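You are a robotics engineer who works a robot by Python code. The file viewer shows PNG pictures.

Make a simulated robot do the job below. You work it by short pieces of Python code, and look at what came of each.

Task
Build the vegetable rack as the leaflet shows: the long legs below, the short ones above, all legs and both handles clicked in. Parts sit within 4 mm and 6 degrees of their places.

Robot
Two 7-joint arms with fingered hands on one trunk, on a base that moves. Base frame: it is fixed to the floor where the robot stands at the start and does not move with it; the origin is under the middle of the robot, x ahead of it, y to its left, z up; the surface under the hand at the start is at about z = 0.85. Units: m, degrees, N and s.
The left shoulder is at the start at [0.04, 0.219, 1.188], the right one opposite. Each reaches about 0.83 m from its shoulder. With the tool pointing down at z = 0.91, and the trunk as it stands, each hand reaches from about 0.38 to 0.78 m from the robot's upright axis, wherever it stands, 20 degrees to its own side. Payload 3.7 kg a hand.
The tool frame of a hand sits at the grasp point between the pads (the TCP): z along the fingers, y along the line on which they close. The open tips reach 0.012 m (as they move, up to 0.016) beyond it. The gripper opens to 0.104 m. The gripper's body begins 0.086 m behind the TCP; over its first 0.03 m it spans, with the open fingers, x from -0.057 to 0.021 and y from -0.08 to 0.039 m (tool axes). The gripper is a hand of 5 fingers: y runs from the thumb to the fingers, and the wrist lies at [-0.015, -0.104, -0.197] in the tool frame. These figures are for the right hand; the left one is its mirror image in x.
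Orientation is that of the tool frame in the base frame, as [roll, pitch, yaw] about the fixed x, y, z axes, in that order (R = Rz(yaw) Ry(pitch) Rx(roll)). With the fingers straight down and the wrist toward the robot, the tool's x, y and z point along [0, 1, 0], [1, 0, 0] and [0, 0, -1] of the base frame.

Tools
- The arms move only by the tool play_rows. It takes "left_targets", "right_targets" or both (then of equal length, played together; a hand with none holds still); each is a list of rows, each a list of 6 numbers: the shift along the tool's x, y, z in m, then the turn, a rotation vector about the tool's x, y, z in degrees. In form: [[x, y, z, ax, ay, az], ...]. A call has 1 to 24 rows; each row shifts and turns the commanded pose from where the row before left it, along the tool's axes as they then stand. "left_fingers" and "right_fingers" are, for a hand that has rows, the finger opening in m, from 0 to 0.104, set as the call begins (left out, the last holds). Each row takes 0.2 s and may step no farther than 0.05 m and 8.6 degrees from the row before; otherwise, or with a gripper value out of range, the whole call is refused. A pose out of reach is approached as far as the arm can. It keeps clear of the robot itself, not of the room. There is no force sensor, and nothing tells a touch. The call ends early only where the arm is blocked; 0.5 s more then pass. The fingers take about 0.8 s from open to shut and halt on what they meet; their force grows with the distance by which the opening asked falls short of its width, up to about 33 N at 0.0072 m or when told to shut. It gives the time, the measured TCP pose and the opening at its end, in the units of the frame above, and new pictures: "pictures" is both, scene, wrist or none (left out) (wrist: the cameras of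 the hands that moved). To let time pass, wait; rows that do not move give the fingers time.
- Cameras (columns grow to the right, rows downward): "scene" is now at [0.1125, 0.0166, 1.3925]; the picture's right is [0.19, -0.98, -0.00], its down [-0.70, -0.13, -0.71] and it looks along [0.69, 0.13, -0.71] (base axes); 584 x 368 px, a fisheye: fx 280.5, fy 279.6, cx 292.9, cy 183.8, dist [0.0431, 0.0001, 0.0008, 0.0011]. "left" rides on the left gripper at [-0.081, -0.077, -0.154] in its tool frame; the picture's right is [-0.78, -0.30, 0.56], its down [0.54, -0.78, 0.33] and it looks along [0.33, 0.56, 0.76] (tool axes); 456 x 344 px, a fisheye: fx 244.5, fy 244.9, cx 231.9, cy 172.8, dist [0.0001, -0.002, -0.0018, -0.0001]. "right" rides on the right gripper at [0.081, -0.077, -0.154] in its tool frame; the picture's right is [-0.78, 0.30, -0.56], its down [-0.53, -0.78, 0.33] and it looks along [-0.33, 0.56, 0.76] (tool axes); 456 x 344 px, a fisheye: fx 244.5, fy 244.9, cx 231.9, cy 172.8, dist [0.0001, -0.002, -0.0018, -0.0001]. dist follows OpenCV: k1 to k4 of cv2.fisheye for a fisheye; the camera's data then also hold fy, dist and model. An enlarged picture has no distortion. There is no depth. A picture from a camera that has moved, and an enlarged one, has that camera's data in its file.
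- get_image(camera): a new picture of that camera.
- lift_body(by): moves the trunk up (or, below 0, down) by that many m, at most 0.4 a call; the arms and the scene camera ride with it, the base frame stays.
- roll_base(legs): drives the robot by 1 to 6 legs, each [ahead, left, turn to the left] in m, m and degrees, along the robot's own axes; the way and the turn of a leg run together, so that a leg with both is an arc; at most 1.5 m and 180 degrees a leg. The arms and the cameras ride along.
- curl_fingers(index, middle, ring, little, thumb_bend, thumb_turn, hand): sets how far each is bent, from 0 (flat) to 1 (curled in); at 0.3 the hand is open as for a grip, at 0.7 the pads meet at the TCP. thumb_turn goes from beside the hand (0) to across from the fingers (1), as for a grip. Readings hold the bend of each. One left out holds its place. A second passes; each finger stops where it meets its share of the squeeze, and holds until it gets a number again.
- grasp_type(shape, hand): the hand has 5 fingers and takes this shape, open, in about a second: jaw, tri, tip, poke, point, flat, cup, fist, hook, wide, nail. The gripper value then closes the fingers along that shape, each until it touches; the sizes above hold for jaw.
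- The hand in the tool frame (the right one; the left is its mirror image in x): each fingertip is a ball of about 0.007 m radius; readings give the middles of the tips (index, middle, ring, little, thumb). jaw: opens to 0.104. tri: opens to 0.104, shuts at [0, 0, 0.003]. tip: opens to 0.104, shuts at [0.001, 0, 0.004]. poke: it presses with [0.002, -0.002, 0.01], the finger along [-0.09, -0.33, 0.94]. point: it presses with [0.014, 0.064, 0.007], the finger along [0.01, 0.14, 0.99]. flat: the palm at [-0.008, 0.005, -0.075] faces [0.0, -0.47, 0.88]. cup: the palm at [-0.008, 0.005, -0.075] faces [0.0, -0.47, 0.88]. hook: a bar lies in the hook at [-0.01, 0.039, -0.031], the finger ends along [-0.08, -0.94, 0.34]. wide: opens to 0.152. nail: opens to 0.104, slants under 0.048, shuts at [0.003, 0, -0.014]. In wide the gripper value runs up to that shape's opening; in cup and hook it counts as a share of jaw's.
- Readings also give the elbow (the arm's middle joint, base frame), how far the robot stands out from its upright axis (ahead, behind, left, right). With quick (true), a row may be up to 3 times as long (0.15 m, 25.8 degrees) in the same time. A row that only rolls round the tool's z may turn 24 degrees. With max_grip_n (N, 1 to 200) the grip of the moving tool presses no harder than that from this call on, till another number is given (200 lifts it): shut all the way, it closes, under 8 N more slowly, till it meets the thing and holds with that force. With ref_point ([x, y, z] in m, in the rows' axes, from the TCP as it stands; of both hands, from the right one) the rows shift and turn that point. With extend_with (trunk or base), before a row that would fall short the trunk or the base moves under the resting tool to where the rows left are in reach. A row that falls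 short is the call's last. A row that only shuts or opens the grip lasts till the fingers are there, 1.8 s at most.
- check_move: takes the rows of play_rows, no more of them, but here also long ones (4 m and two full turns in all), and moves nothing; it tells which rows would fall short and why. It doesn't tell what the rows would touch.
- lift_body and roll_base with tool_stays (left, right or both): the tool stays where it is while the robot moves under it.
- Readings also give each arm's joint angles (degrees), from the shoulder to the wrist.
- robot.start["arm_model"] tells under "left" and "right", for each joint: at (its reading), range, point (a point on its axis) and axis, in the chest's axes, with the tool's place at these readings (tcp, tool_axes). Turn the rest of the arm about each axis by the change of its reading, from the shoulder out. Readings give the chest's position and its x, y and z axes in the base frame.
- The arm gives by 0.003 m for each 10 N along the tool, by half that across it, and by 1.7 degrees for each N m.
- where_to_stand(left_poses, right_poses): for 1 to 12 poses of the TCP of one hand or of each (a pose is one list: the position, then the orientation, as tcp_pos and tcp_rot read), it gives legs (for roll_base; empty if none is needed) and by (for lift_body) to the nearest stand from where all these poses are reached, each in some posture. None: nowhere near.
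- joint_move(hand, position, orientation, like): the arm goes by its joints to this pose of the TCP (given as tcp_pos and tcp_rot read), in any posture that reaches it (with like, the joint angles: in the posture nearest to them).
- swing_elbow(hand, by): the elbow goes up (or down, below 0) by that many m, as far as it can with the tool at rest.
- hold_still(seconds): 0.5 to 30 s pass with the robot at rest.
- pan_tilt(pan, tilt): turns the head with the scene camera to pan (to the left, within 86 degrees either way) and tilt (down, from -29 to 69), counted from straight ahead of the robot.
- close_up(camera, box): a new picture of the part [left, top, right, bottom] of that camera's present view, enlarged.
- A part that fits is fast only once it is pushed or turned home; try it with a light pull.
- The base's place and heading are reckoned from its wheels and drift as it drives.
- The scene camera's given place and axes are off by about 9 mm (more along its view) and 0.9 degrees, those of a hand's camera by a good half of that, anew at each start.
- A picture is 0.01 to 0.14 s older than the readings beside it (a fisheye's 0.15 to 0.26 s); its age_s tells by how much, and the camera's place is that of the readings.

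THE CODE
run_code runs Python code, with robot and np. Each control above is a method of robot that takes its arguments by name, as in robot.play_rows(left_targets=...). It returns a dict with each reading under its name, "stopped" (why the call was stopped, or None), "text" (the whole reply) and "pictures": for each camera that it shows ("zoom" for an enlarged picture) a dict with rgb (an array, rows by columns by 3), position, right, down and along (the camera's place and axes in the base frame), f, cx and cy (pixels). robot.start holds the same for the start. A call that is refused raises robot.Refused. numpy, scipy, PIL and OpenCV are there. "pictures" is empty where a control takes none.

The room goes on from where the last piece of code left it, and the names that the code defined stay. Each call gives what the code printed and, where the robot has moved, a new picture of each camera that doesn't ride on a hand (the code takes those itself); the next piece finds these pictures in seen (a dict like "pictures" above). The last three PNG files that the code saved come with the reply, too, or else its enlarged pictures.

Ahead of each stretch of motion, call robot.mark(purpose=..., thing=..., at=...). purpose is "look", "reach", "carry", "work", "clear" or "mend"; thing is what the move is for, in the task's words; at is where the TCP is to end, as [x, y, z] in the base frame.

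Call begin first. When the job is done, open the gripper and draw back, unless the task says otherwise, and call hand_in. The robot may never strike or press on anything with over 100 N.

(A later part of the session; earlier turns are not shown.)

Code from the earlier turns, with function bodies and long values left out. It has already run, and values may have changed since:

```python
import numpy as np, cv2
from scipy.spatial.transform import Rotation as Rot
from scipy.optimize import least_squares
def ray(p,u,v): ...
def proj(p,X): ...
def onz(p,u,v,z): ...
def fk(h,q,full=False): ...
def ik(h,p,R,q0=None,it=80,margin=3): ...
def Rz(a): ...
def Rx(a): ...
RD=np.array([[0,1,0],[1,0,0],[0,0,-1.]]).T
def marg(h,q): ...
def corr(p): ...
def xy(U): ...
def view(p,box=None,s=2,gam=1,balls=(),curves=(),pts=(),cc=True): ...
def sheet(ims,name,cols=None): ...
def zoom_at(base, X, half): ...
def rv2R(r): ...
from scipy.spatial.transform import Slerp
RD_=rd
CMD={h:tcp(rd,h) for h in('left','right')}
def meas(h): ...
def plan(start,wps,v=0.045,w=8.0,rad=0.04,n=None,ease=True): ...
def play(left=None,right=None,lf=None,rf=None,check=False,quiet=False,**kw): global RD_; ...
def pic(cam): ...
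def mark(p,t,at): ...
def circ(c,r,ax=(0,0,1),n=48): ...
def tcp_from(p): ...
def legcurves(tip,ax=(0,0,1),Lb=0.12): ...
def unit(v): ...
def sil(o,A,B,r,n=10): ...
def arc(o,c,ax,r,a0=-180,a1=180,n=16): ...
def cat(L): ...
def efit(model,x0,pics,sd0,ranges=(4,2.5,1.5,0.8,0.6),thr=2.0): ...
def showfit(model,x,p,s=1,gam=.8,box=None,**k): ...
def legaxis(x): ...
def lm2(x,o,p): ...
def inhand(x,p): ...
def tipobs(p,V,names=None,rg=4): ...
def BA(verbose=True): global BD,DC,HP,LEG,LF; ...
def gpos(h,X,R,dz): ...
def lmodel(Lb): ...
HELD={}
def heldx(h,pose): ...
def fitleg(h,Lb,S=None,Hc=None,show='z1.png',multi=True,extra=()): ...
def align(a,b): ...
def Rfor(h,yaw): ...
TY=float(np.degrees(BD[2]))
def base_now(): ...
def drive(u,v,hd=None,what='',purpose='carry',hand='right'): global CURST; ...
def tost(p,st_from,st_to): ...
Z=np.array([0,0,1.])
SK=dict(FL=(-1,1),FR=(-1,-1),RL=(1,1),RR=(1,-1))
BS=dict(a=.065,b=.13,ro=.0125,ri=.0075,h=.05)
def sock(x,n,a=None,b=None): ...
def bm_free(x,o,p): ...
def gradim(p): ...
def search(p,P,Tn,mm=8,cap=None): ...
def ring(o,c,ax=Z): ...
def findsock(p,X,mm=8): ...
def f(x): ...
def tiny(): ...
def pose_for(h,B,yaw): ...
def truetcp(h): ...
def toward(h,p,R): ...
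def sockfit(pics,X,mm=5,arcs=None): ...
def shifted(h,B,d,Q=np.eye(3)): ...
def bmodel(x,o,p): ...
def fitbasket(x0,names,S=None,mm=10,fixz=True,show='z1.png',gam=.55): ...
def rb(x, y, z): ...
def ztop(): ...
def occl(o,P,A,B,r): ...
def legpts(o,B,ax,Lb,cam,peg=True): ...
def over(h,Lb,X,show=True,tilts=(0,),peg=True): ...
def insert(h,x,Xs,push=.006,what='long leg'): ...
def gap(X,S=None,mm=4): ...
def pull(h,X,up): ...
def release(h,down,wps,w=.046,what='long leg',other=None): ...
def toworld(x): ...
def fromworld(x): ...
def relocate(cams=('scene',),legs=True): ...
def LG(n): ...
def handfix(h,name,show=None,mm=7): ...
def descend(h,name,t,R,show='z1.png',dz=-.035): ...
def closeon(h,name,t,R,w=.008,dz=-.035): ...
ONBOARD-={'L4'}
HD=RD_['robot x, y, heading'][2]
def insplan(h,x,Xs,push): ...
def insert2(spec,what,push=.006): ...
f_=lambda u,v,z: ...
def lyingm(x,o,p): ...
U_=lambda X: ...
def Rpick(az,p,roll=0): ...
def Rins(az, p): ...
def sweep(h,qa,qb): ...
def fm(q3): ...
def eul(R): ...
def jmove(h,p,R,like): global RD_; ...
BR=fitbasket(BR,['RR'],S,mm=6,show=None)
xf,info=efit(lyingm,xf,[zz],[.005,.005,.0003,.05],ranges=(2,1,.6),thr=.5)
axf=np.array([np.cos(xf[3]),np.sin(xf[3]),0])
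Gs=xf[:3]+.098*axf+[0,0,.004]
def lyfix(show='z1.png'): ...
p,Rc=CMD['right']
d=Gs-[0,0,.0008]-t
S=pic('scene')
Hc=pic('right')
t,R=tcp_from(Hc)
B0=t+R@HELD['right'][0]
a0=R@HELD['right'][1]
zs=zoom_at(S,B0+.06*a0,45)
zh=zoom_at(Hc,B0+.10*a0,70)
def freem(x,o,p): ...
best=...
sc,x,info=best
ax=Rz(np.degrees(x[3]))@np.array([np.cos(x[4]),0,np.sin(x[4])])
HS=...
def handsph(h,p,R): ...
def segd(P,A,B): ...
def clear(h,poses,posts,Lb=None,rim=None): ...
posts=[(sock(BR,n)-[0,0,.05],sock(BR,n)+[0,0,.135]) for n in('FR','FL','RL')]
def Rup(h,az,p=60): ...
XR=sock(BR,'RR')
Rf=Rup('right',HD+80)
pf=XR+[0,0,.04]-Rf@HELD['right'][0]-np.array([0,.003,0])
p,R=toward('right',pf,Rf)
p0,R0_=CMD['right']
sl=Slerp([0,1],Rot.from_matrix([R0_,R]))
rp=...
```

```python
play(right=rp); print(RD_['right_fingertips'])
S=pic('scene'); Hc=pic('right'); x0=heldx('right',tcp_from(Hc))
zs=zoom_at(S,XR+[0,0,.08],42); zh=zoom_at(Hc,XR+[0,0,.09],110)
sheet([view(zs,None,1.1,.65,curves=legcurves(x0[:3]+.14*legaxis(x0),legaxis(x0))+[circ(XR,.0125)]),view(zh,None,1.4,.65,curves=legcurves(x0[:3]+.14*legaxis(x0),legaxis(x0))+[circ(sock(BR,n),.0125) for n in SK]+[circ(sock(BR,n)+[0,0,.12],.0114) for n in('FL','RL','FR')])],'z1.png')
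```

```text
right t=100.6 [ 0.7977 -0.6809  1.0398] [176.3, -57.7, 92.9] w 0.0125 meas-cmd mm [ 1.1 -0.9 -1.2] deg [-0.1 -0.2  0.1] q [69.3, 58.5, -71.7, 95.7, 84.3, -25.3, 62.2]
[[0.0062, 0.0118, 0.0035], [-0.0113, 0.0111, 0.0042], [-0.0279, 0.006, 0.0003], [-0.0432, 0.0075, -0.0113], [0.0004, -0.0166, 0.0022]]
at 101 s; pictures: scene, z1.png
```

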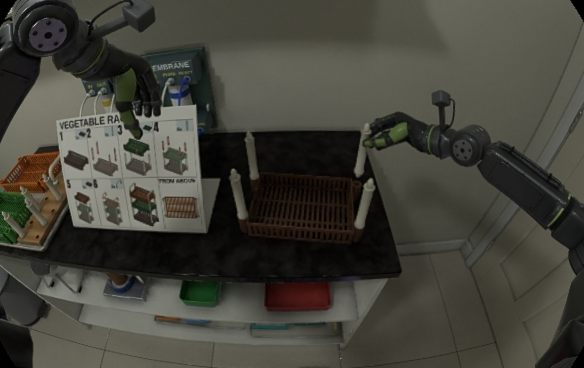

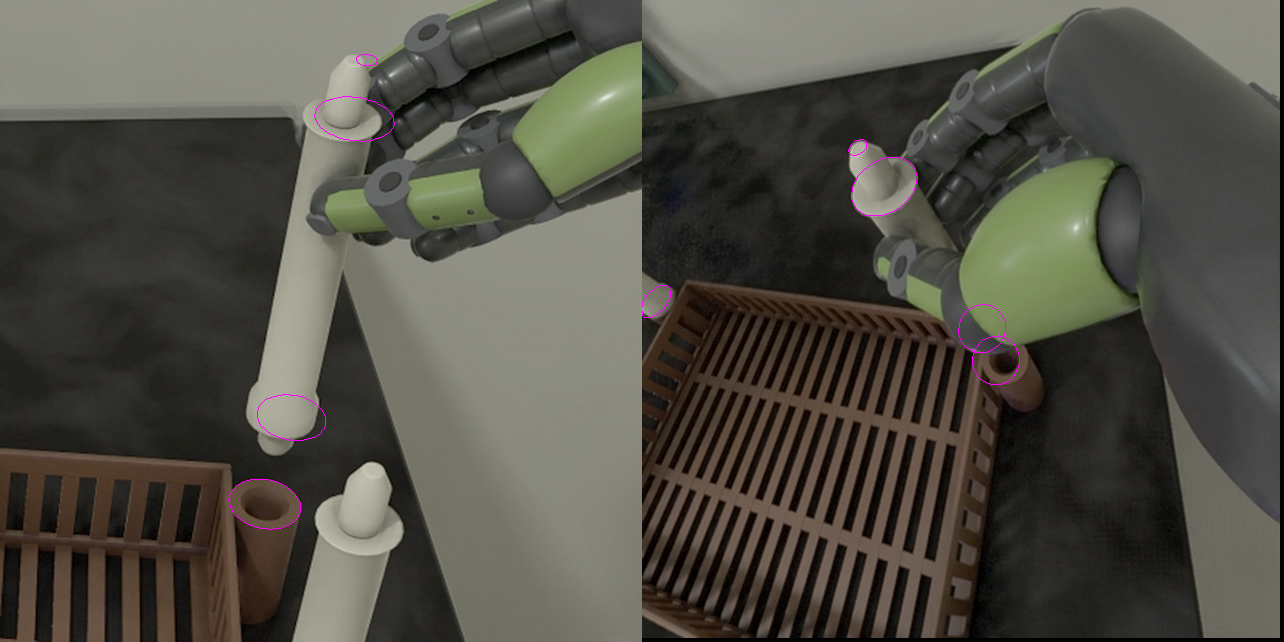

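```python
def over2(h,Lb,X,show='z1.png',e0=None,skeep=(-100,100)):
    """as over, for the slanted grip: the hand camera sees only the leg's top and part of the socket"""
    S=pic('scene'); Hc=pic(h); pose=tcp_from(Hc); x0=heldx(h,pose); top=x0[:3]+legaxis(x0)*(Lb+.02); mid=(top+X)/2; d=np.linalg.norm(mid-S['position'])
    zs=zoom_at(S,mid-[0,0,.004],max(22,280*((top[2]-X[2])*.5+.008)/d)); zh=zoom_at(Hc,top-[0,0,.025],40); zk=zoom_at(Hc,X-[0,0,.015],30); zh['part']='top'; zk['part']='sock'; zs['part']='all'
    B0=x0[:3]; a0=legaxis(x0); o=corr(zs)['position']; P,_=ring(o,X); keep=~(occl(o,P,B0,B0+Lb*a0,.0128)|occl(o,P,B0-.016*a0,B0,.0072))
    def tube(o,X): return cat([arc(o,X,Z,.0125,*skeep,20),arc(o,X,Z,.0084,*skeep,14),sil(o,X-.045*Z,X-.008*Z,.0125,6),arc(o,X-.05*Z,Z,.0125,-70,70,10)])
    def m(x,o,p):
        B=x[:3]; ax=legaxis(x); Xs=X+[x[8],x[9],0]
        if p['part']=='all':
            P,Tn=ring(o,Xs); return cat(legpts(o,B,ax,Lb,'scene')+[(P[keep],Tn[keep]),arc(o,B+Lb*ax,ax,.0114,-120,120,16),arc(o,B+(Lb+.02)*ax,ax,.003,110,250,5),sil(o,B+(Lb+.004)*ax,B+(Lb+.012)*ax,.0057,3)])
        e=x[5:8]; o=o+e
        P,Tn=tube(o,Xs) if p['part']=='sock' else cat([arc(o,B+Lb*ax,ax,.0114,-135,135,28),arc(o,B+(Lb+.02)*ax,ax,.003,100,260,6),sil(o,B+(Lb+.004)*ax,B+(Lb+.012)*ax,.0057,3),sil(o,B+(Lb-.018)*ax,B+(Lb-.01)*ax,.0095,3)])
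        return P-e,Tn
    c=corr(zs); P,Tn=ring(c['position'],X); s,a,b=search(zs,P[keep],Tn[keep],4); ds=onz(c,*(proj(c,X)[0]+s),X[2])-X
    c2=corr(zk); s,a2,b2=search(zk,*tube(c2['position'],X+ds),8); o,dd=ray(c2,*(proj(c2,X+ds)[0]+s)); w=X+ds-o; e=w-dd*(w@dd)
    best=None; sd=[.005,.005,.005,.05,.05,.002,.002,.002,.003,.003]
    for k in(0,-.003,.003):
        for dx in(0,-.025,.025):
            y=np.r_[x0,e+k*dd,ds[:2]]; y[:3]+=e+k*dd; y[0]-=dx*Lb; y[3]+=dx
            x,info=efit(m,y,[zs,zh,zk],sd,ranges=(3,2,1.2,.8,.6),thr=.5); sc=sum(i[0] for i in info)
            if best is None or sc>best[0]: best=(sc,x,info)
    sc,x,info=best; Xs=X+[x[8],x[9],0]; t,R=pose
    print(h,'sock score %.2f/%.2f'%(a2,b2),info,'cam err',(x[5:8]*1000).round(1),'socket shift',(x[8:]*1000).round(1),'LEG-SOCKET mm',((x[:3]-Xs)*1000).round(1),'tilt',np.degrees(x[3:5]).round(1))
    HELD[h]=(R.T@(x[:3]-x[5:8]-t),R.T@legaxis(x)); print(HELD[h])
    if show: sheet([showfit(m,x,zs,.85,.6),showfit(m,x,zh,1.05,.6),showfit(m,x,zk,1.05,.5)],show)
    return x,Xs,x[:3]
x,Xs,Xl=over2('right',.12,XR)
```

```text
right sock score 1.69/1.09 [(123, 135, 0.06), (46, 46, 0.06), (53, 56, 0.1)] cam err [-2.2  4.   1.3] socket shift [-0.3 -0. ] LEG-SOCKET mm [ 0.4  0.9 41.3] tilt [-0.9  0.3]
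(array([-0.0813, -0.0037,  0.0531]), array([ 0.8494,  0.0191, -0.5274]))
at 101 s; pictures: z1.png
```

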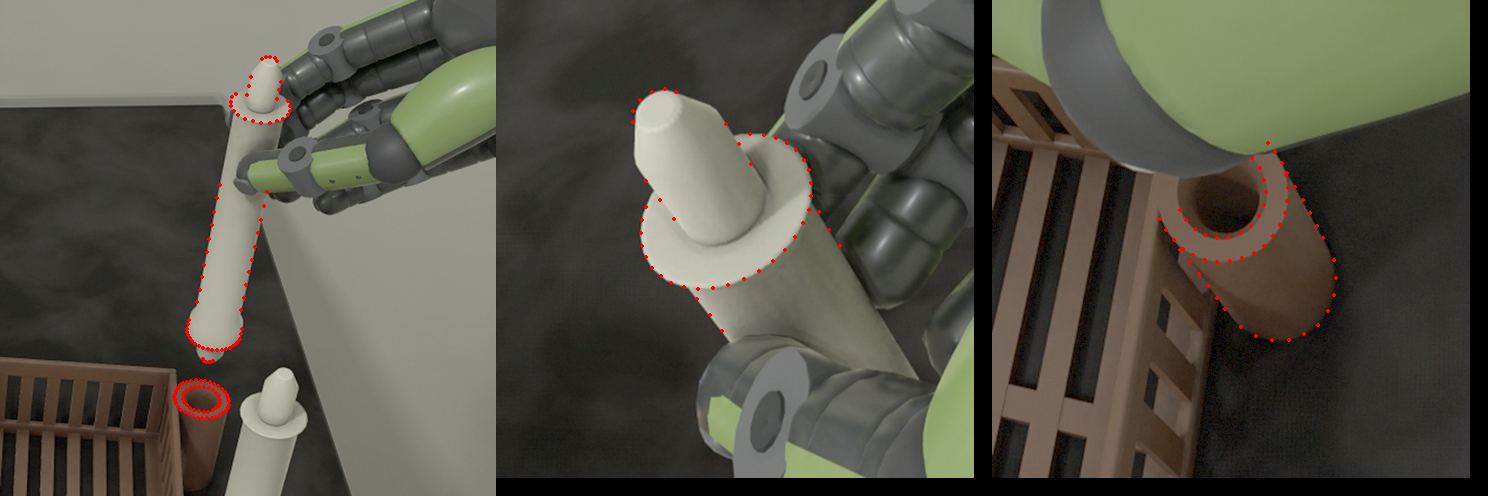

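```python
insert2(dict(right=(x,Xs)),'long leg',push=.005)
g1=gap(Xs); sheet([g1],'z1.png')
```

```text
right t=103.1 [ 0.7991 -0.6818  0.9986] [178.0, -58.1, 91.3] w 0.0116 meas-cmd mm [ 1.5 -0.4  4. ] deg [-0.1 -0.1 -0.1] q [64.6, 57.2, -72.1, 93.2, 85.9, -21.3, 58.1]
right give mm [0.3 0.6 5.1] [[0.0062, 0.0118, 0.0035], [-0.0094, 0.0109, 0.0038], [-0.0279, 0.006, 0.0003], [-0.0432, 0.0075, -0.0113], [0.001, -0.0147, 0.0022]]
gap mm 0.09 [-0.42  0.52 -0.69  0.62] [(46, 52, 0.07)]
at 103 s; pictures: scene, z1.png
```

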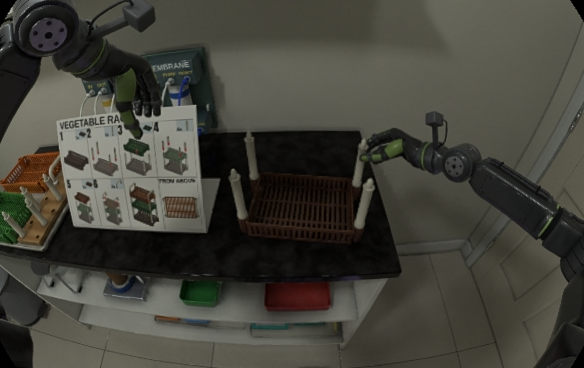

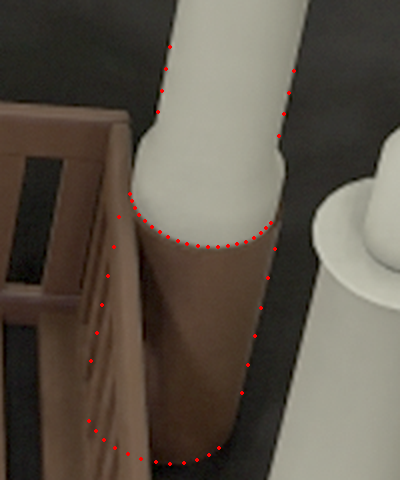

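```python
g2=pull('right',Xs,.0095); print(RD_['right_fingertips']); sheet([g1,g2],'z1.png')
```

```text
right t=104.2 [ 0.7984 -0.6813  1.0042] [178.5, -57.9, 91.1] w 0.0108 meas-cmd mm [0.8 0.1 0.1] deg [-0.3  0.1  0.2] q [65.1, 57.4, -71.9, 93.5, 85.7, -22.4, 58.6]
gap mm 0.24 [-0.59 -0.73 -1.06 -0.49] [(49, 52, 0.09)]
[[0.0042, 0.011, 0.0039], [-0.0097, 0.0124, 0.0042], [-0.0279, 0.006, 0.0003], [-0.0432, 0.0075, -0.0113], [-0.0003, -0.0151, 0.0036]]
at 104 s; pictures: scene, z1.png
```

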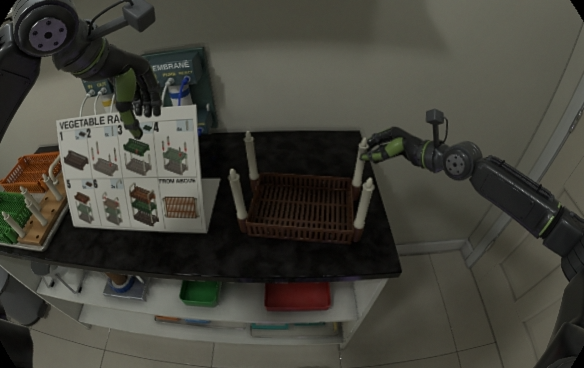

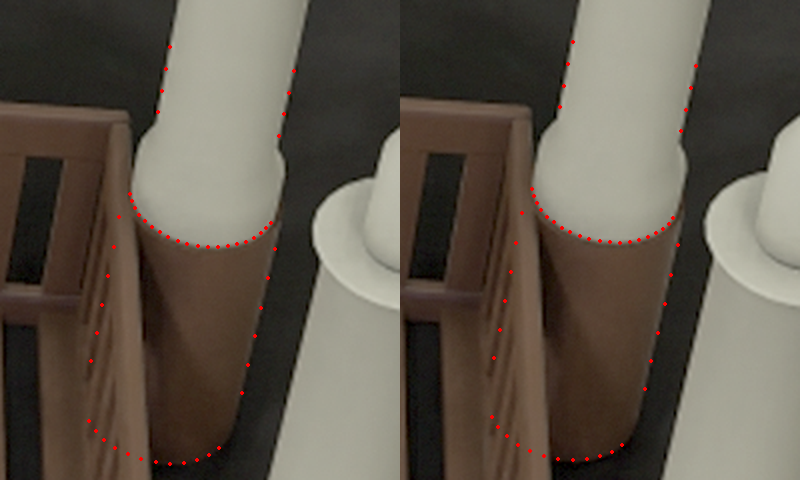

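```python
qB0=np.array([80.,45,-60,105,60,-95,50]); 
def Rwall(h,yaw,roll):  # closing axis along the heading, tool leaning so that the wrist is outward
    return Rz(yaw)@Rx(roll if h=='right' else -roll)@RD
def armgeo(h,p,R,ch,q0):
    c,C=ch; q,e,a=ik(h,C.T@(p-c),C.T@R,q0); P=c+fk(h,q,True)[2]@C.T; return q,e,P
def blocked(o,X,geo):
    Q=o+np.linspace(.05,.97,120)[:,None]*(X-o); m=9
    for h,(p,R,P) in geo.items():
        C,r=handsph(h,p,R); m=min(m,(np.linalg.norm(Q[:,None]-C[None],axis=2)-r).min(),(segd(Q,P[3],P[5])-.05).min())
    return m
for zrim,zc in((1.105,1.225),(1.24,1.23)):
  for roll in(0,20,35):
    for offv in(.035,.06):
        ch=(np.array([0,0,zc]),np.eye(3)); o=np.array([.105,0,zc+.205]); geo={}; s=''
        for h,sg in(('right',-1),('left',1)):
            p=np.array([.54+sg*.078,sg*offv,zrim-.02]); R=Rwall(h,0,roll); q,e,P=armgeo(h,p,R,ch,qB0); geo[h]=(p,R,P); s+=' %s e%.0f m%.0f'%(h[0],e*1000,marg(h,q))
        Cl,rl=handsph('left',*geo['left'][:2]); Cr,rr=handsph('right',*geo['right'][:2])
        print(zrim,roll,offv,s,'hand gap %.0f'%((np.linalg.norm(Cl[:,None]-Cr[None],axis=2)-rl[:,None]-rr).min()*1000),{n:round(1000*blocked(o,np.array([.54+i*.065,j*.13,zrim]),geo)) for n,(i,j) in SK.items()})
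print(np.round(Rwall('right',0,30),2)); tiny()
```

```text
1.105 0 0.035  r e0 m30 l e0 m39 hand gap 43 {'FL': 30, 'FR': 6, 'RL': -4, 'RR': -36}
1.105 0 0.06  r e0 m28 l e0 m40 hand gap 48 {'FL': 47, 'FR': 6, 'RL': 20, 'RR': -38}
1.105 20 0.035  r e0 m24 l e0 m47 hand gap 86 {'FL': 72, 'FR': 1, 'RL': 27, 'RR': -11}
1.105 20 0.06  r e0 m22 l e0 m47 hand gap 119 {'FL': 84, 'FR': 0, 'RL': 14, 'RR': -6}
1.105 35 0.035  r e0 m21 l e0 m50 hand gap 114 {'FL': 69, 'FR': -9, 'RL': 8, 'RR': -10}
1.105 35 0.06  r e0 m20 l e0 m51 hand gap 150 {'FL': 84, 'FR': -7, 'RL': -4, 'RR': -8}
1.24 0 0.035  r e0 m33 l e0 m35 hand gap 43 {'FL': 61, 'FR': 42, 'RL': 27, 'RR': 0}
1.24 0 0.06  r e0 m33 l e0 m36 hand gap 48 {'FL': 72, 'FR': 19, 'RL': 38, 'RR': -1}
1.24 20 0.035  r e0 m33 l e0 m43 hand gap 86 {'FL': 78, 'FR': 18, 'RL': 37, 'RR': -17}
1.24 20 0.06  r e0 m31 l e0 m43 hand gap 119 {'FL': 90, 'FR': 0, 'RL': 21, 'RR': -5}
1.24 35 0.035  r e0 m28 l e0 m48 hand gap 114 {'FL': 75, 'FR': 4, 'RL': 16, 'RR': -10}
1.24 35 0.06  r e0 m27 l e0 m48 hand gap 150 {'FL': 86, 'FR': -17, 'RL': 5, 'RR': -7}
[[ 0.    1.    0.  ]
 [ 0.87  0.    0.5 ]
 [ 0.5   0.   -0.87]]
at 104 s; pictures: z0.png
```

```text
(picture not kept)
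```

```python
p,R=CMD['right']; q=p-[0,0,.003]; mark('clear','long leg',rb(.47,-.15,1.16))
play(right=[(q,R)],quiet=True)
Rr=Rwall('right',HD,20); Rl=Rwall('left',HD,20)
rp=[(q,R)]*2+plan((q,R),[(q-R[:,2]*.035+[0,0,.01],None,.02),(q-R[:,2]*.06+[0,0,.09],Slerp([0,1],Rot.from_matrix([R,Rr]))(.4).as_matrix()),(rb(.47,-.15,1.16),Rr)],v=.04)
lp=plan(CMD['left'],[(rb(.48,.16,1.17),Rl)],v=.012,w=3)
print([c[0] for c in clear('right',rp,posts)])
play(right=rp,left=[CMD['left']]*(len(rp)-len(lp))+lp,rf=.04,lf=.034,max_grip_n=200)
def postm(x,o,p):
    L=[]
    for n in p['socks']:
        F=sock(x,n)+[0,0,p['dz']]; L+=[arc(o,F,Z,.0114,-130,130,24),arc(o,F+.02*Z,Z,.003,100,260,6),sil(o,F+.004*Z,F+.012*Z,.0057,3),sil(o,F-.05*Z,F-.012*Z,.0095,5)]
    return cat(L)
def fitposts(x0,names,dz,S=None,mm=8,show='z1.png',zsd=.0003):
    """x0: pose of the socket plane under the posts; dz: post length"""
    S=S or pic('scene'); ps=[]; ob=[]
    for n in names:
        F=sock(x0,n)+[0,0,dz]; p=zoom_at(S,F,20); p['socks']=[n]; p['dz']=dz; c=corr(p); s,a,b=search(p,*postm(x0,c['position'],p),mm); ps.append(p); ob.append((c,proj(c,F)[0]+s,n)); print(n,round(a,2),round(b,2),end=' | ')
    sd=np.array([.02,.02,zsd,.1])
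    s=least_squares(lambda x:np.r_[np.concatenate([proj(c,sock(x,n)+[0,0,dz])[0]-q for c,q,n in ob]),(x-x0)/sd],x0,x_scale=.01); print('px',s.fun[:-4].round(1))
    x,info=efit(postm,s.x,ps,sd,ranges=(1,.6),thr=.4); print('posts',x,'yaw %.2f'%np.degrees(x[3]),'uv',U_(x[:3]),info)
    if show: sheet([showfit(postm,x,p,1,.7,box=(152,152,432,472)) for p in ps],show)
    return x
BR=fitposts(BR,list(SK),.12,zsd=.004); BRW=toworld(BR)
```

```text
[63, 63, 69, 81, 91, 104, 116, 112, 97, 93, 93, 94]
left t=108.4 [ 0.6251 -0.3759  1.1704] [-179.7, 20.0, 99.7] w 0.0345 meas-cmd mm [ 0.9 -5.   0.4] deg [-0.   0.3 -0.1] q [91.0, 51.5, -57.6, 111.4, 79.4, -86.5, 64.6]
right t=108.4 [ 0.6658 -0.6791  1.1588] [180.0, -20.2, 99.4] w 0.041 meas-cmd mm [-0.8 -0.9 -1.2] deg [ 0.2  0.  -0.3] q [101.0, 54.9, -72.3, 115.5, 82.0, -78.3, 69.8]
FL 2.28 1.39 | FR 2.36 1.36 | RL 2.05 1.45 | RR 2.12 1.3 | px [ 0.2  1.2 -0.7  0.7  0.4 -0.9  0.2 -1.3]
posts [ 0.7221 -0.5501  0.9018  0.0497] yaw 2.84 uv [ 0.6047 -0.6623  0.9018] [(44, 46, 0.14), (46, 46, 0.06), (44, 46, 0.17), (40, 46, 0.15)]
at 108 s; pictures: scene, z1.png
```

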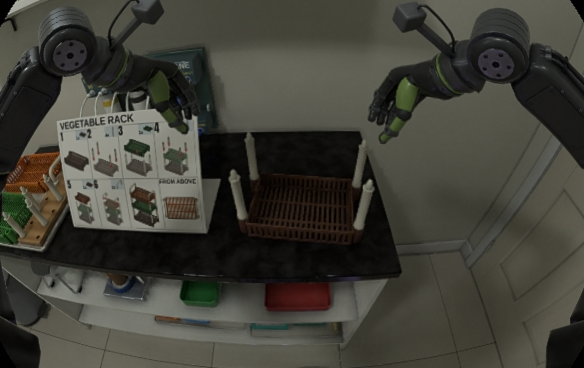

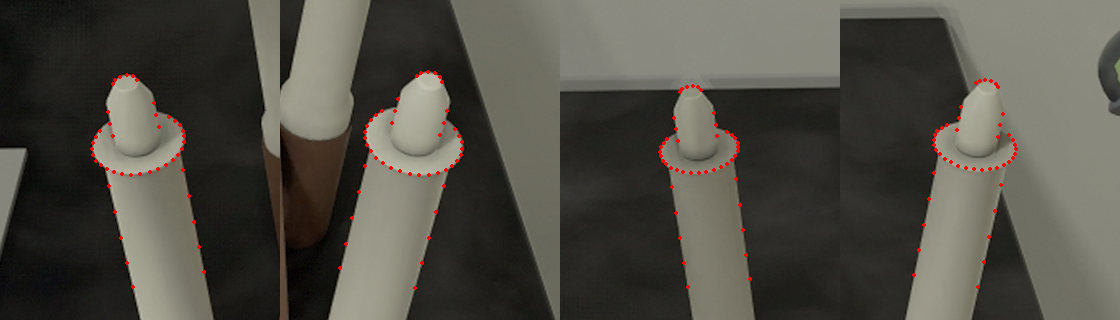

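```python
r=drive(0.02,0.36,TY-3.2,what='green basket',purpose='reach'); HD=RD_['robot x, y, heading'][2]
S=relocate(legs=True)
g0=fromworld(np.r_[xy([.546,.333,.9085]),np.radians(TY-3.2)])
GR=fitbasket(g0,list(SK),S,mm=12,fixz=False,gam=.8)
o0=fromworld(np.r_[xy([.76,.34,.9085]),np.radians(TY)])
OR=fitbasket(o0,list(SK),S,mm=12,fixz=False,gam=.8,show='z2.png')
```

```text
legs [[-0.07   0.983 -2.762]] odo [-0.0187, 0.3436, 5.7] chest [-0.0173, 0.3458, 1.187] [0.995, 0.0997, -0.0024] t 114.0
scene leaflet matches [(421, 5.5)]
scene [('L1', [0.7, -1.1], 36, True), ('L3', [0.7, -1.4], 35, True), ('R2', [0.4, -1.0], 36, True), ('R4', [0.4, -1.1], 32, True)]
station 4 [-0.0103  0.0048] -0.656084827944787 rms 0.96
FL 1.96 1.01 | FR 2.02 1.01 | RL 1.91 1.17 | RR 1.93 1.11 | px [ 0.1  0.6 -0.5  0.7  0.4 -0.3 -0.  -1.2]
basket [0.4866 0.4244 0.9083 0.1172] yaw 6.71 uv [0.5464 0.3351 0.9083] [(58, 60, 0.12), (52, 60, 0.21), (54, 60, 0.12), (57, 60, 0.19)]
FL 1.9 1.18 | FR 1.99 1.38 | RL 1.92 1.39 | RR 2.03 1.48 | px [-0.4  0.5 -0.2  0.5  0.9  0.  -0.2 -1.2]
basket [0.6948 0.4694 0.9083 0.1793] yaw 10.27 uv [0.7593 0.3414 0.9083] [(54, 60, 0.16), (56, 60, 0.16), (53, 60, 0.13), (54, 60, 0.17)]
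at 114 s; pictures: scene, z1.png, z2.png
```

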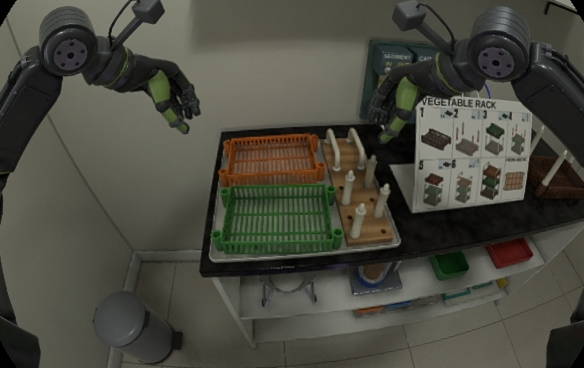

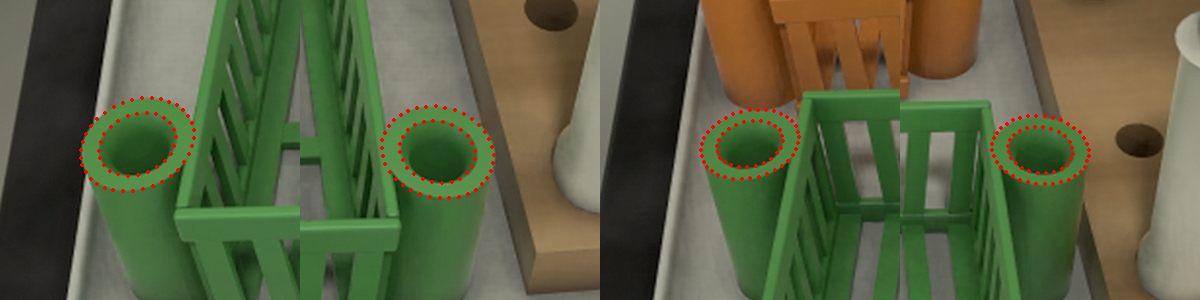

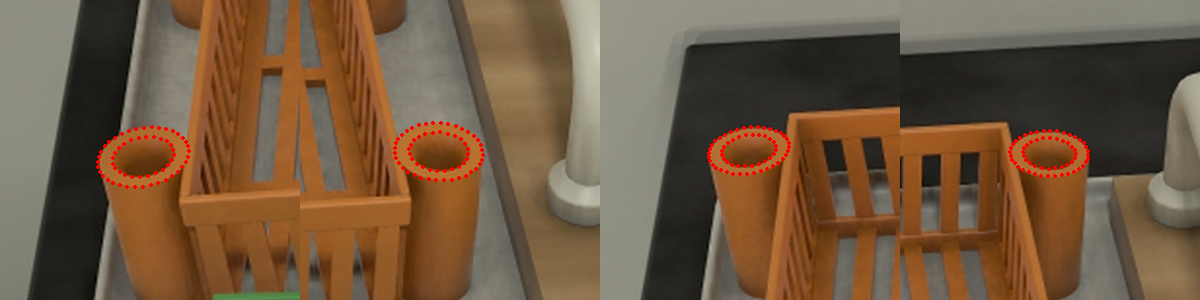

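```python
zg=zoom_at(S,GR[:3],68); zg2=zoom_at(S,sock(GR,'FR'),20); zg3=zoom_at(S,sock(GR,'RL'),20)
def bl(x,a,b,c=0): return x[:3]+Rz(np.degrees(x[3]))@np.array([a,b,c])
def line(A,B,n=10): t=np.linspace(0,1,n)[:,None]; return A+t*(B-A),np.tile(unit(B-A),(n,1))
def wm(x,o,p):
    A,Bv,dz_=x; return cat([line(bl(GR,-A,-.11,dz_),bl(GR,-A,.11,dz_)),line(bl(GR,-A,-.11,dz_-.05),bl(GR,-A,.11,dz_-.05)),line(bl(GR,A,-.11,dz_),bl(GR,A,.11,dz_)),line(bl(GR,-.045,Bv,dz_),bl(GR,.045,Bv,dz_)),line(bl(GR,-.045,-Bv,dz_),bl(GR,.045,-Bv,dz_))])
x,info=efit(wm,[.0815,.119,0],[zg],[.003,.003,.0003],ranges=(2,1,.6)); print(x,info)
cv=[np.array([bl(GR,a*x[0],b*x[1],dz_) for a,b in[(-1,-1),(-1,1),(1,1),(1,-1),(-1,-1)]]) for dz_ in(0,-.05)]
sheet([showfit(wm,x,zg,1.1),view(zg2,None,1.1,.8,curves=cv),view(zg3,None,1.1,.8,curves=cv)],'z1.png')
```

```text
[ 0.0816  0.1195 -0.0005] [(41, 50, 0.11)]
at 114 s; pictures: z1.png
```

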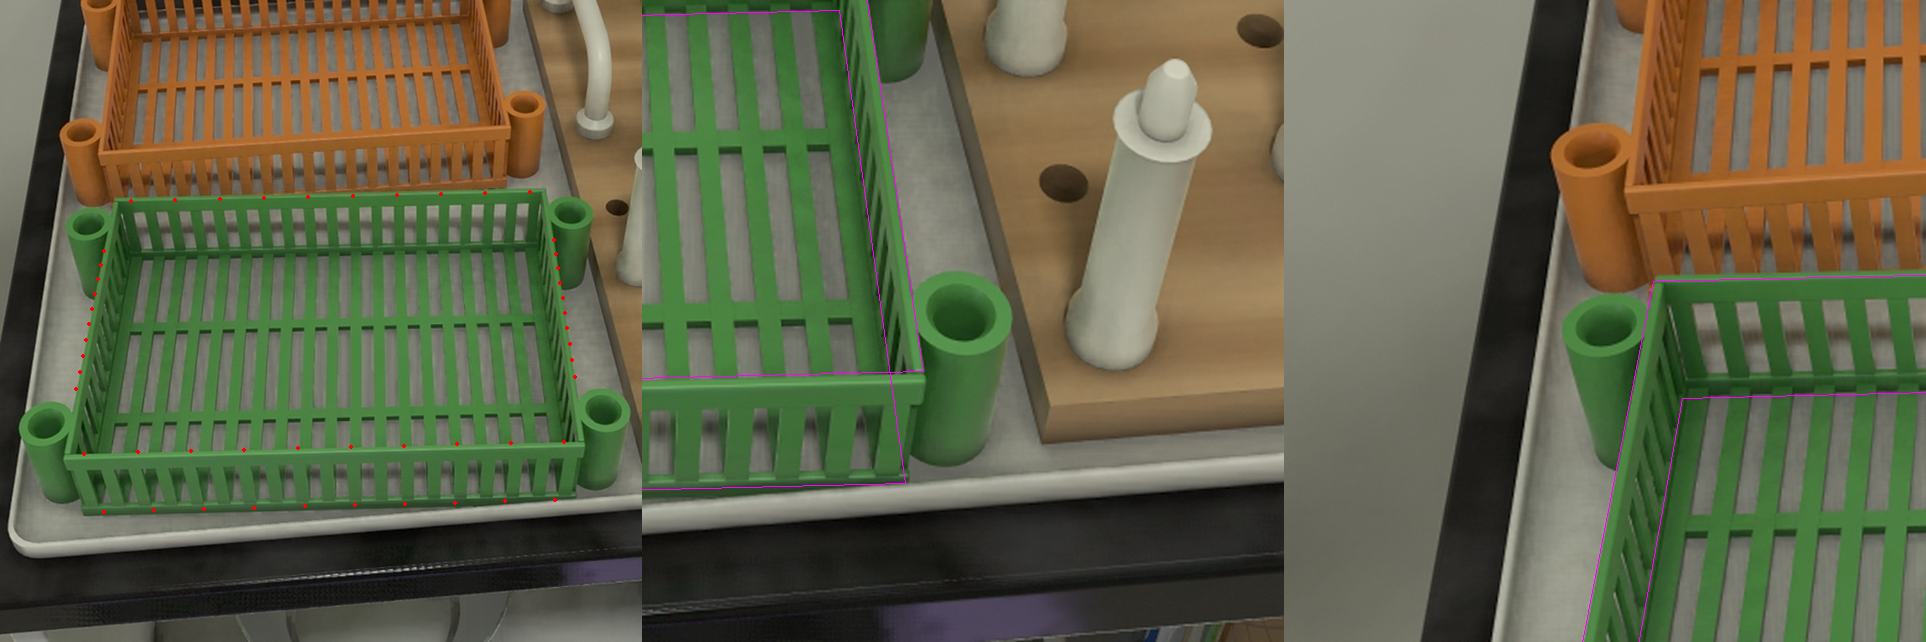

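```python
WA=.0833; GO=.045; GD=.018
def wallpose(h,x,up=0):
    sg=1 if h=='left' else -1; return bl(x,sg*WA,sg*GO,-GD+up),Rwall(h,np.degrees(x[3]),20)
ps={}
for h in('left','right'):
    p,R=toward(h,*wallpose(h,GR,.045)); ps[h]=plan(CMD[h],[(p+[0,0,.07],R),(p,None,.025)],v=.04)
print([c[0] for c in clear('right',ps['right']+[wallpose('right',GR)],[(LG(n)-[0,0,.1],LG(n)-[0,0,.005]) for n in ONBOARD])])
mark('reach','green basket',wallpose('right',GR)[0]); n=max(map(len,ps.values()))
play(left=plan(CMD['left'],[(ps['left'][-1][0]+[0,0,.07],ps['left'][-1][1]),(ps['left'][-1][0],None,.025)],v=.04,n=n),right=ps['right'],lf=.025,rf=.028)
def rimcurves(x): return [np.array([bl(x,a*.085,b*.12,0) for a,b in[(-1,-1),(-1,0),(-1,1),(0,1),(1,1),(1,0),(1,-1),(0,-1),(-1,-1)]])]
def dense(C,n=8): return np.vstack([np.linspace(C[i],C[i+1],n) for i in range(len(C)-1)])
HL_=pic('left'); HR_=pic('right')
cv=[dense(rimcurves(b)[0]) for b in(GR,OR)]+[circ(sock(b,n),.0125) for b in(GR,OR) for n in SK]
sheet([view(HL_,None,1.6,.8,curves=cv),view(HR_,None,1.6,.8,curves=cv)],'z1.png')
```

```text
[146, 122, 96, 77, 64, 64, 61, 54, 48, 42, 33]
left t=116.4 [0.5631 0.4811 0.933 ] [-180.0, 20.1, 96.7] w 0.025 meas-cmd mm [-2.  -4.7 -0.9] deg [-0.2  0.3 -0.2] q [68.5, 33.9, -72.2, 91.6, 49.7, -60.3, 66.7]
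right t=116.4 [0.4114 0.3707 0.9374] [180.0, -19.8, 96.5] w 0.0284 meas-cmd mm [-0.7 -1.5  1.7] deg [ 0.1 -0.  -0.6] q [78.1, 36.5, -91.4, 125.1, 38.6, -72.0, 101.6]
at 116 s; pictures: scene, z1.png
```

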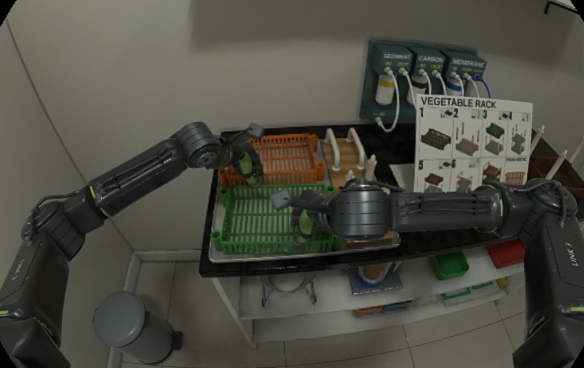

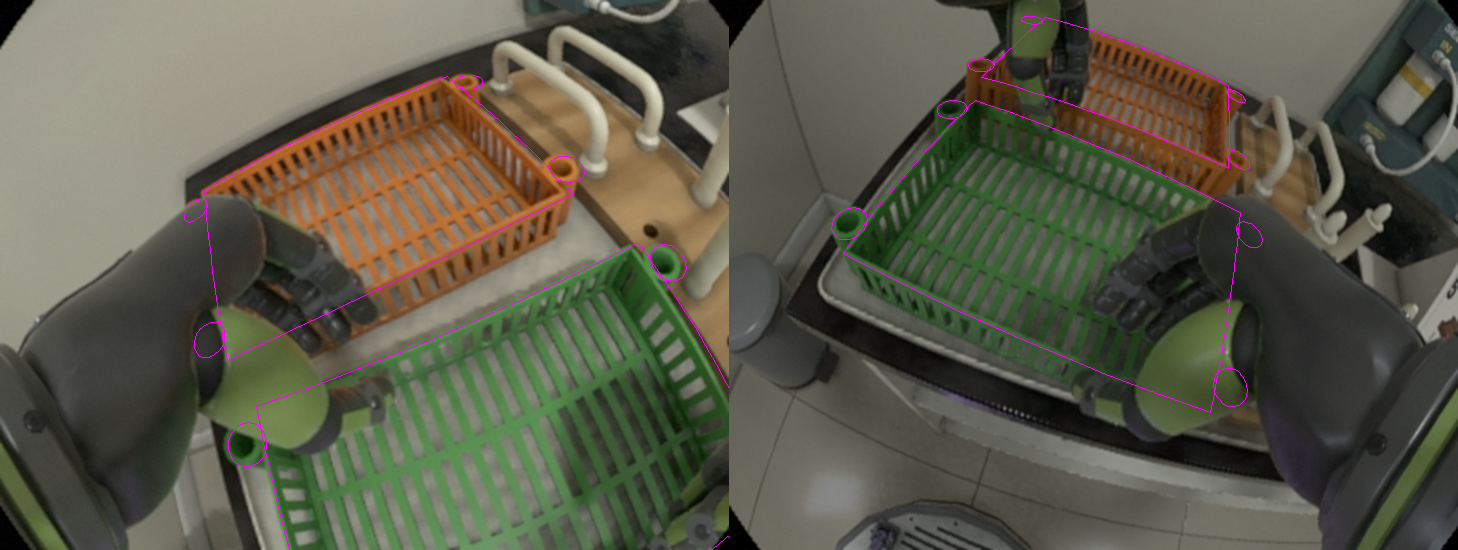

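```python
def camfix(h,Xs,Hc=None,mm=7,ims=None):
    Hc=Hc or pic(h); ob=[]; ps=[]
    for X in Xs:
        p=zoom_at(Hc,X,28); p['X']=X; q,a,b=findsock(p,X,mm); ob.append((corr(p),q,X)); ps.append(p); print(a,b,end=' | ')
    s=least_squares(lambda e:np.r_[np.concatenate([proj(c,X-e)[0]-q for c,q,X in ob]),e/.004],np.zeros(3),x_scale=.01,loss='soft_l1'); e=s.x
    t,R=tcp_from(Hc); print(h,'err mm',(e*1000).round(1),'px',s.fun[:-3].round(1))
    if ims is not None:
        for p in ps: ims.append(view(p,None,.5,.8,curves=[circ(p['X']-e,.0125),circ(p['X']-e,.0084)]))
    return t+e,R
ims=[]
tL,RL_=camfix('left',[sock(GR,'RR'),sock(GR,'RL'),sock(OR,'FR')],HL_,ims=ims)
tR,RR_=camfix('right',[sock(GR,'FL'),sock(GR,'RL'),sock(OR,'FL')],HR_,ims=ims)
for h,t in(('left',tL),('right',tR)): print(h,'goal-hand',((wallpose(h,GR)[0]-t)*1000).round(1))
sheet(ims,'z1.png')
```

```text
1.84 0.8 | 1.41 0.61 | 1.86 0.77 | left err mm [-1.3 -3.5  0.7] px [ 0.3  0.3 -0.9 -5.2  0.7  3.9]
1.88 0.78 | 1.83 0.9 | 1.73 1.1 | right err mm [ 0.3 -1.4 -0.1] px [-0.4 -0.2  1.  -0.1 -0.4  0.4]
left goal-hand [  2.8   1.7 -44.7]
right goal-hand [ -1.9  -0.5 -46.2]
at 116 s; pictures: z1.png
```

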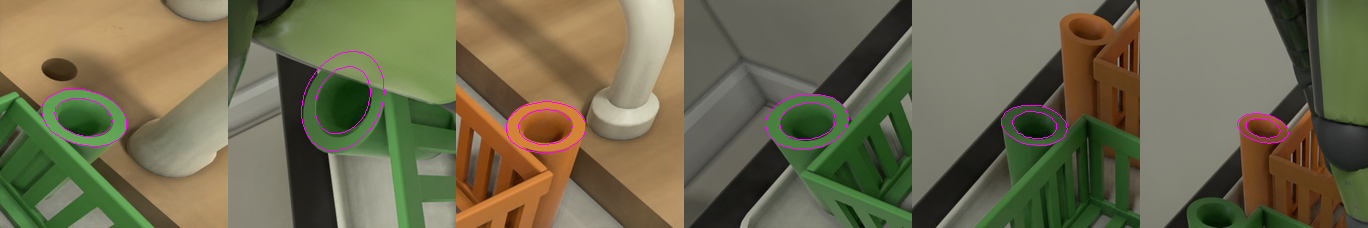

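```python
ps={}
for h,t,b in(('left',tL,-.0015),('right',tR,0)):
    p,R=CMD[h]; d=wallpose(h,GR)[0]-t+[b,0,0]; ps[h]=plan(CMD[h],[(p+np.r_[d[:2],-.012],None,.012),(p+d,None,.012)],rad=.01,n=6)
play(**ps)
ims=[]
tL,RL_=camfix('left',[sock(GR,'RR'),sock(OR,'FR'),sock(OR,'RR')],ims=ims,mm=6)
tR,RR_=camfix('right',[sock(GR,'FL'),sock(GR,'RL')],ims=ims,mm=5)
for h,t in(('left',tL),('right',tR)): print(h,'goal-hand',((wallpose(h,GR)[0]-t)*1000).round(1))
a=zoom_at(pic('left'),tL,55); b=zoom_at(pic('right'),tR,55); sheet([view(a,None,1,.7),view(b,None,1,.7)],'z1.png')
```

```text
left t=117.9 [0.5634 0.4799 0.8882] [-180.0, 20.1, 96.7] w 0.0256 meas-cmd mm [-3.  -7.6 -1. ] deg [-0.2  0.3 -0.2] q [64.8, 33.2, -74.4, 88.6, 46.1, -55.1, 67.4]
right t=117.9 [0.4092 0.3726 0.8886] [180.0, -19.8, 96.5] w 0.0284 meas-cmd mm [-1.   1.  -0.9] deg [ 0.1 -0.  -0.6] q [71.7, 36.0, -94.1, 122.4, 30.3, -69.0, 102.7]
1.6 0.79 | 1.56 0.74 | 2.02 1.01 | left err mm [ 1.  -6.2 -1.7] px [ -0.2  -1.3   5.5   1.9 -14.2  -0.2]
1.77 0.74 | 1.75 0.92 | right err mm [-1.1 -2.7  2.8] px [ 0.2  0.4 -0.2 -0.5]
left goal-hand [-0.4  4.4  4.2]
right goal-hand [ 0.5  0.1 -2.1]
at 118 s; pictures: scene, z1.png
```

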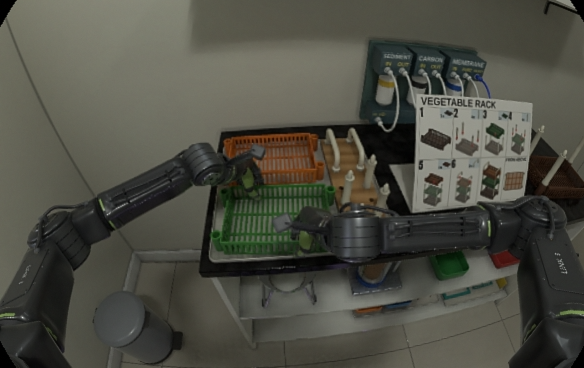

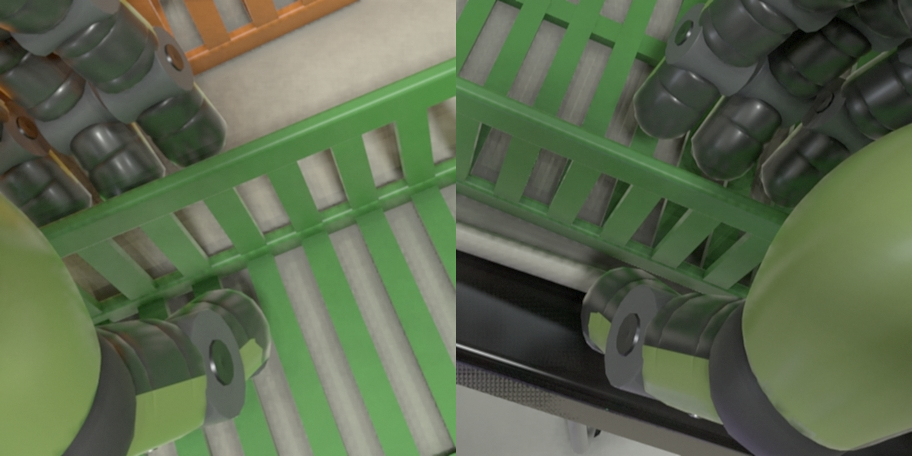

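```python
S=pic('scene'); o2=fitbasket(OR,['FR','RL','RR'],S,mm=5,show=None); print('orange moved mm',((o2-OR)[:3]*1000).round(1),np.degrees(o2[3]-OR[3]).round(2))
play(left=[CMD['left']]*5,right=[CMD['right']]*5,lf=0.0,rf=0.0,max_grip_n=25); print(RD_['left_fingertips'],RD_['right_fingertips'])
g2=fitbasket(GR,['FL','RL'],mm=5,show=None); print('green moved mm',((g2-GR)[:3]*1000).round(1),np.degrees(g2[3]-GR[3]).round(2))
a=zoom_at(pic('left'),tL,55); b=zoom_at(pic('right'),tR,55); sheet([view(a,None,1,.7),view(b,None,1,.7)],'z1.png')
```

```text
FR 1.99 1.22 | RL 1.95 1.31 | RR 2.04 1.37 | px [-0.1  0.3  0.1  0.1  0.  -0.5]
basket [0.6999 0.4716 0.9084 0.1639] yaw 9.39 uv [0.7647 0.3427 0.9084] [(54, 60, 0.15), (54, 60, 0.07), (57, 60, 0.13)]
orange moved mm [5.1 2.2 0.2] -0.88
left t=120.5 [0.5631 0.4802 0.8883] [179.9, 20.3, 96.4] w 0.0 meas-cmd mm [-3.3 -7.3 -0.9] deg [-0.4  0.2 -0.5] q [64.7, 33.4, -74.3, 88.8, 46.2, -54.9, 67.1]
right t=120.5 [0.4091 0.3724 0.8886] [179.8, -19.6, 97.1] w 0.0002 meas-cmd mm [-1.1  0.8 -0.9] deg [-0.1 -0.2 -0. ] q [71.8, 36.2, -94.2, 122.5, 30.3, -68.6, 102.3]
[[-0.0064, 0.0032, 0.0042], [0.0113, 0.0038, 0.0036], [0.0283, 0.0033, 0.0008], [0.0428, 0.0018, -0.0119], [-0.0001, -0.0092, 0.0019]] [[0.0057, 0.0038, 0.0033], [-0.0092, 0.0037, 0.0037], [-0.0268, 0.0049, 0.0008], [-0.0427, 0.0048, -0.0129], [-0.0002, -0.0082, 0.0021]]
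FL 1.68 0.93 | RL 1.62 0.86 | px [ 0.   0.8 -0.  -1.1]
basket [0.4839 0.4257 0.9068 0.1424] yaw 8.16 uv [0.544  0.3369 0.9068] [(59, 60, 0.08), (52, 60, 0.07)]
green moved mm [-2.7  1.3 -1.5] 1.45
at 121 s; pictures: scene, z1.png
```

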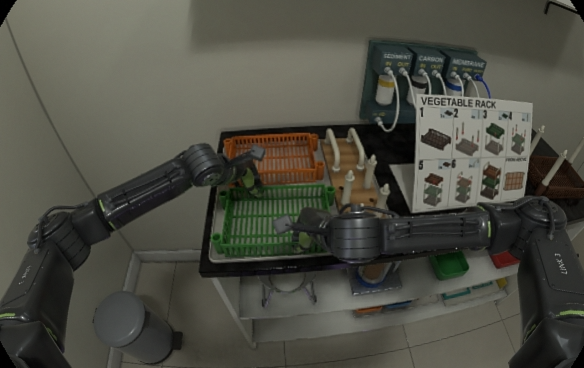

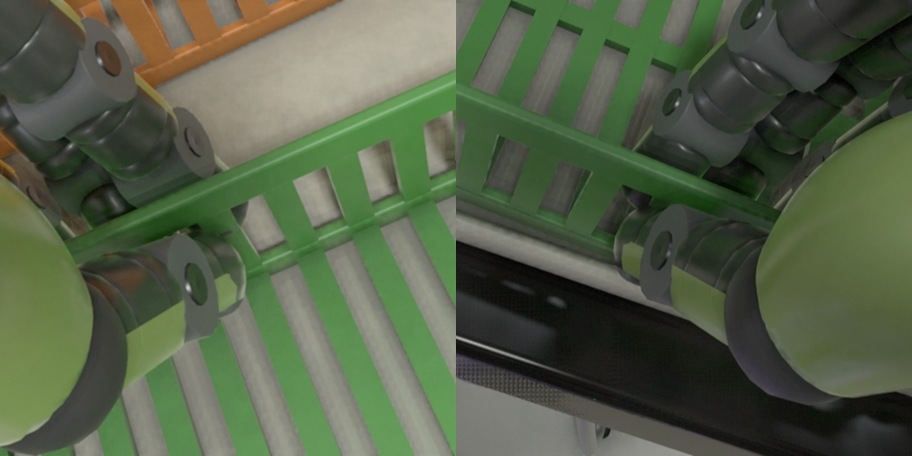

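```python
def rigid(wps,C,**k):
    """wps for a frame at point C (world axes): returns left and right pose lists"""
    ps=plan((np.array(C,float),np.eye(3)),wps,**k); out={}
    for h in('left','right'):
        p,R=CMD[h]; out[h]=[(q+Q@(p-C),Q@R) for q,Q in ps]
    return out
C0=g2[:3].copy(); C0[2]=GR[2]
mark('carry','green basket',meas('right')[0]+[0,0,.25])
play(**rigid([(C0+[0,0,.02],None,.008),(C0+[0,0,.06],None,.02)],C0)); print(RD_['left_fingertips'],RD_['right_fingertips'])
def B6(x): return x[:3],Rz(np.degrees(x[3]))@rv2R(np.array([x[4],x[5],0]))
def s6(x,n):
    c,R=B6(x); i,j=SK[n]; return c+R@np.array([i*BS['a'],j*BS['b'],0])
BS['a']=.0648
def fit6(x0,vis,mm=8,show='z1.png',gam=.8):
    """vis: camera -> sockets in view; hand cameras get a free shift"""
    x0=np.r_[x0,0,0][:6]; ps=[]; ob=[]; hs=[h for h in vis if h!='scene']
    for cam in vis:
        P=pic(cam)
        for n in vis[cam]:
            X=s6(x0,n); p=zoom_at(P,X,18 if cam=='scene' else 30); p['n']=n; c=corr(p); s,a,b=search(p,*ring(c['position'],X,B6(x0)[1][:,2]),mm); print(cam[0]+n,'%.1f/%.1f'%(a,b),end=' ')
            if a>1.25*b: ps.append(p); ob.append((c,proj(c,X)[0]+s,n,cam))
    E=lambda x,cam:0 if cam=='scene' else x[6+3*hs.index(cam):9+3*hs.index(cam)]
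    y0=np.r_[x0,np.zeros(3*len(hs))]; sd=np.r_[.02,.02,.02,.1,.1,.1,[.003]*(3*len(hs))]
    s=least_squares(lambda x:np.r_[np.concatenate([(proj(c,s6(x,n)-E(x,cam))[0]-q)/(.5 if cam=='scene' else 2) for c,q,n,cam in ob]),(x-y0)/sd],y0,x_scale=.01); x=s.x
    print('\n px',s.fun[:2*len(ob)].round(1))
    def m(x,o,p):
        P,Tn=ring(o+E(x,p['cam']),s6(x,p['n']),B6(x)[1][:,2]); return P-E(x,p['cam']),Tn
    cov=np.sqrt(np.diag(np.linalg.inv(s.jac.T@s.jac)))
    print(' basket',x[:3],'yaw %.2f roll %.2f pitch %.2f'%tuple(np.degrees(x[3:6])),'cam err',(x[6:]*1000).round(1),'sd',(cov[:3]*1000).round(1),np.degrees(cov[3:6]).round(2))
    if show: sheet([showfit(m,x,p,.8 if p['cam']=='scene' else .55,gam,box=(142,142,442,442) if p['cam']=='scene' else None) for p in ps],show)
    return x[:6]
G6=fit6(np.r_[C0+[0,0,.06],g2[3]],dict(scene=['FL','RL','RR','FR'],left=['RR','RL'],right=['FL','RL']))
```

```text
left t=122.2 [0.5621 0.4814 0.9488] [179.9, 19.6, 96.6] w 0.0 meas-cmd mm [-4.3 -6.1 -0.4] deg [ 0.3  0.3 -0.3] q [70.0, 34.1, -71.5, 92.2, 50.9, -62.2, 66.2]
right t=122.2 [0.4096 0.3719 0.9503] [179.9, -20.0, 97.0] w 0.0002 meas-cmd mm [-0.6  0.3  0.8] deg [ 0.3 -0.1 -0.1] q [79.4, 36.9, -90.3, 126.3, 40.6, -72.8, 101.1]
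[[-0.0064, 0.0032, 0.0042], [0.0113, 0.0038, 0.0036], [0.0278, 0.0028, -0.0001], [0.0428, 0.0018, -0.0119], [-0.0001, -0.0092, 0.0019]] [[0.0057, 0.0038, 0.0033], [-0.0092, 0.0037, 0.0037], [-0.0268, 0.0049, 0.0008], [-0.0424, 0.0054, -0.0119], [-0.0002, -0.0082, 0.0021]]
sFL 1.9/0.9 sRL 1.7/1.2 sRR 1.9/0.9 sFR 0.5/0.5 lRR 1.5/0.9 lRL 1.0/0.6 rFL 1.5/0.9 rRL 1.9/1.0 
 px [-0.2 -0.2  0.2  0.1  0.1  0.  -0.  -0.1  0.1  0.1  0.4  0.4 -0.6 -0.4]
 basket [0.4824 0.4248 0.9669] yaw 8.24 roll 1.11 pitch 0.99 cam err [-1.5 -0.4 -0.6 -1.3  0.1 -2.7] sd [0.3 0.2 0.4] [0.09 0.1  0.13]
at 122 s; pictures: scene, z1.png
```

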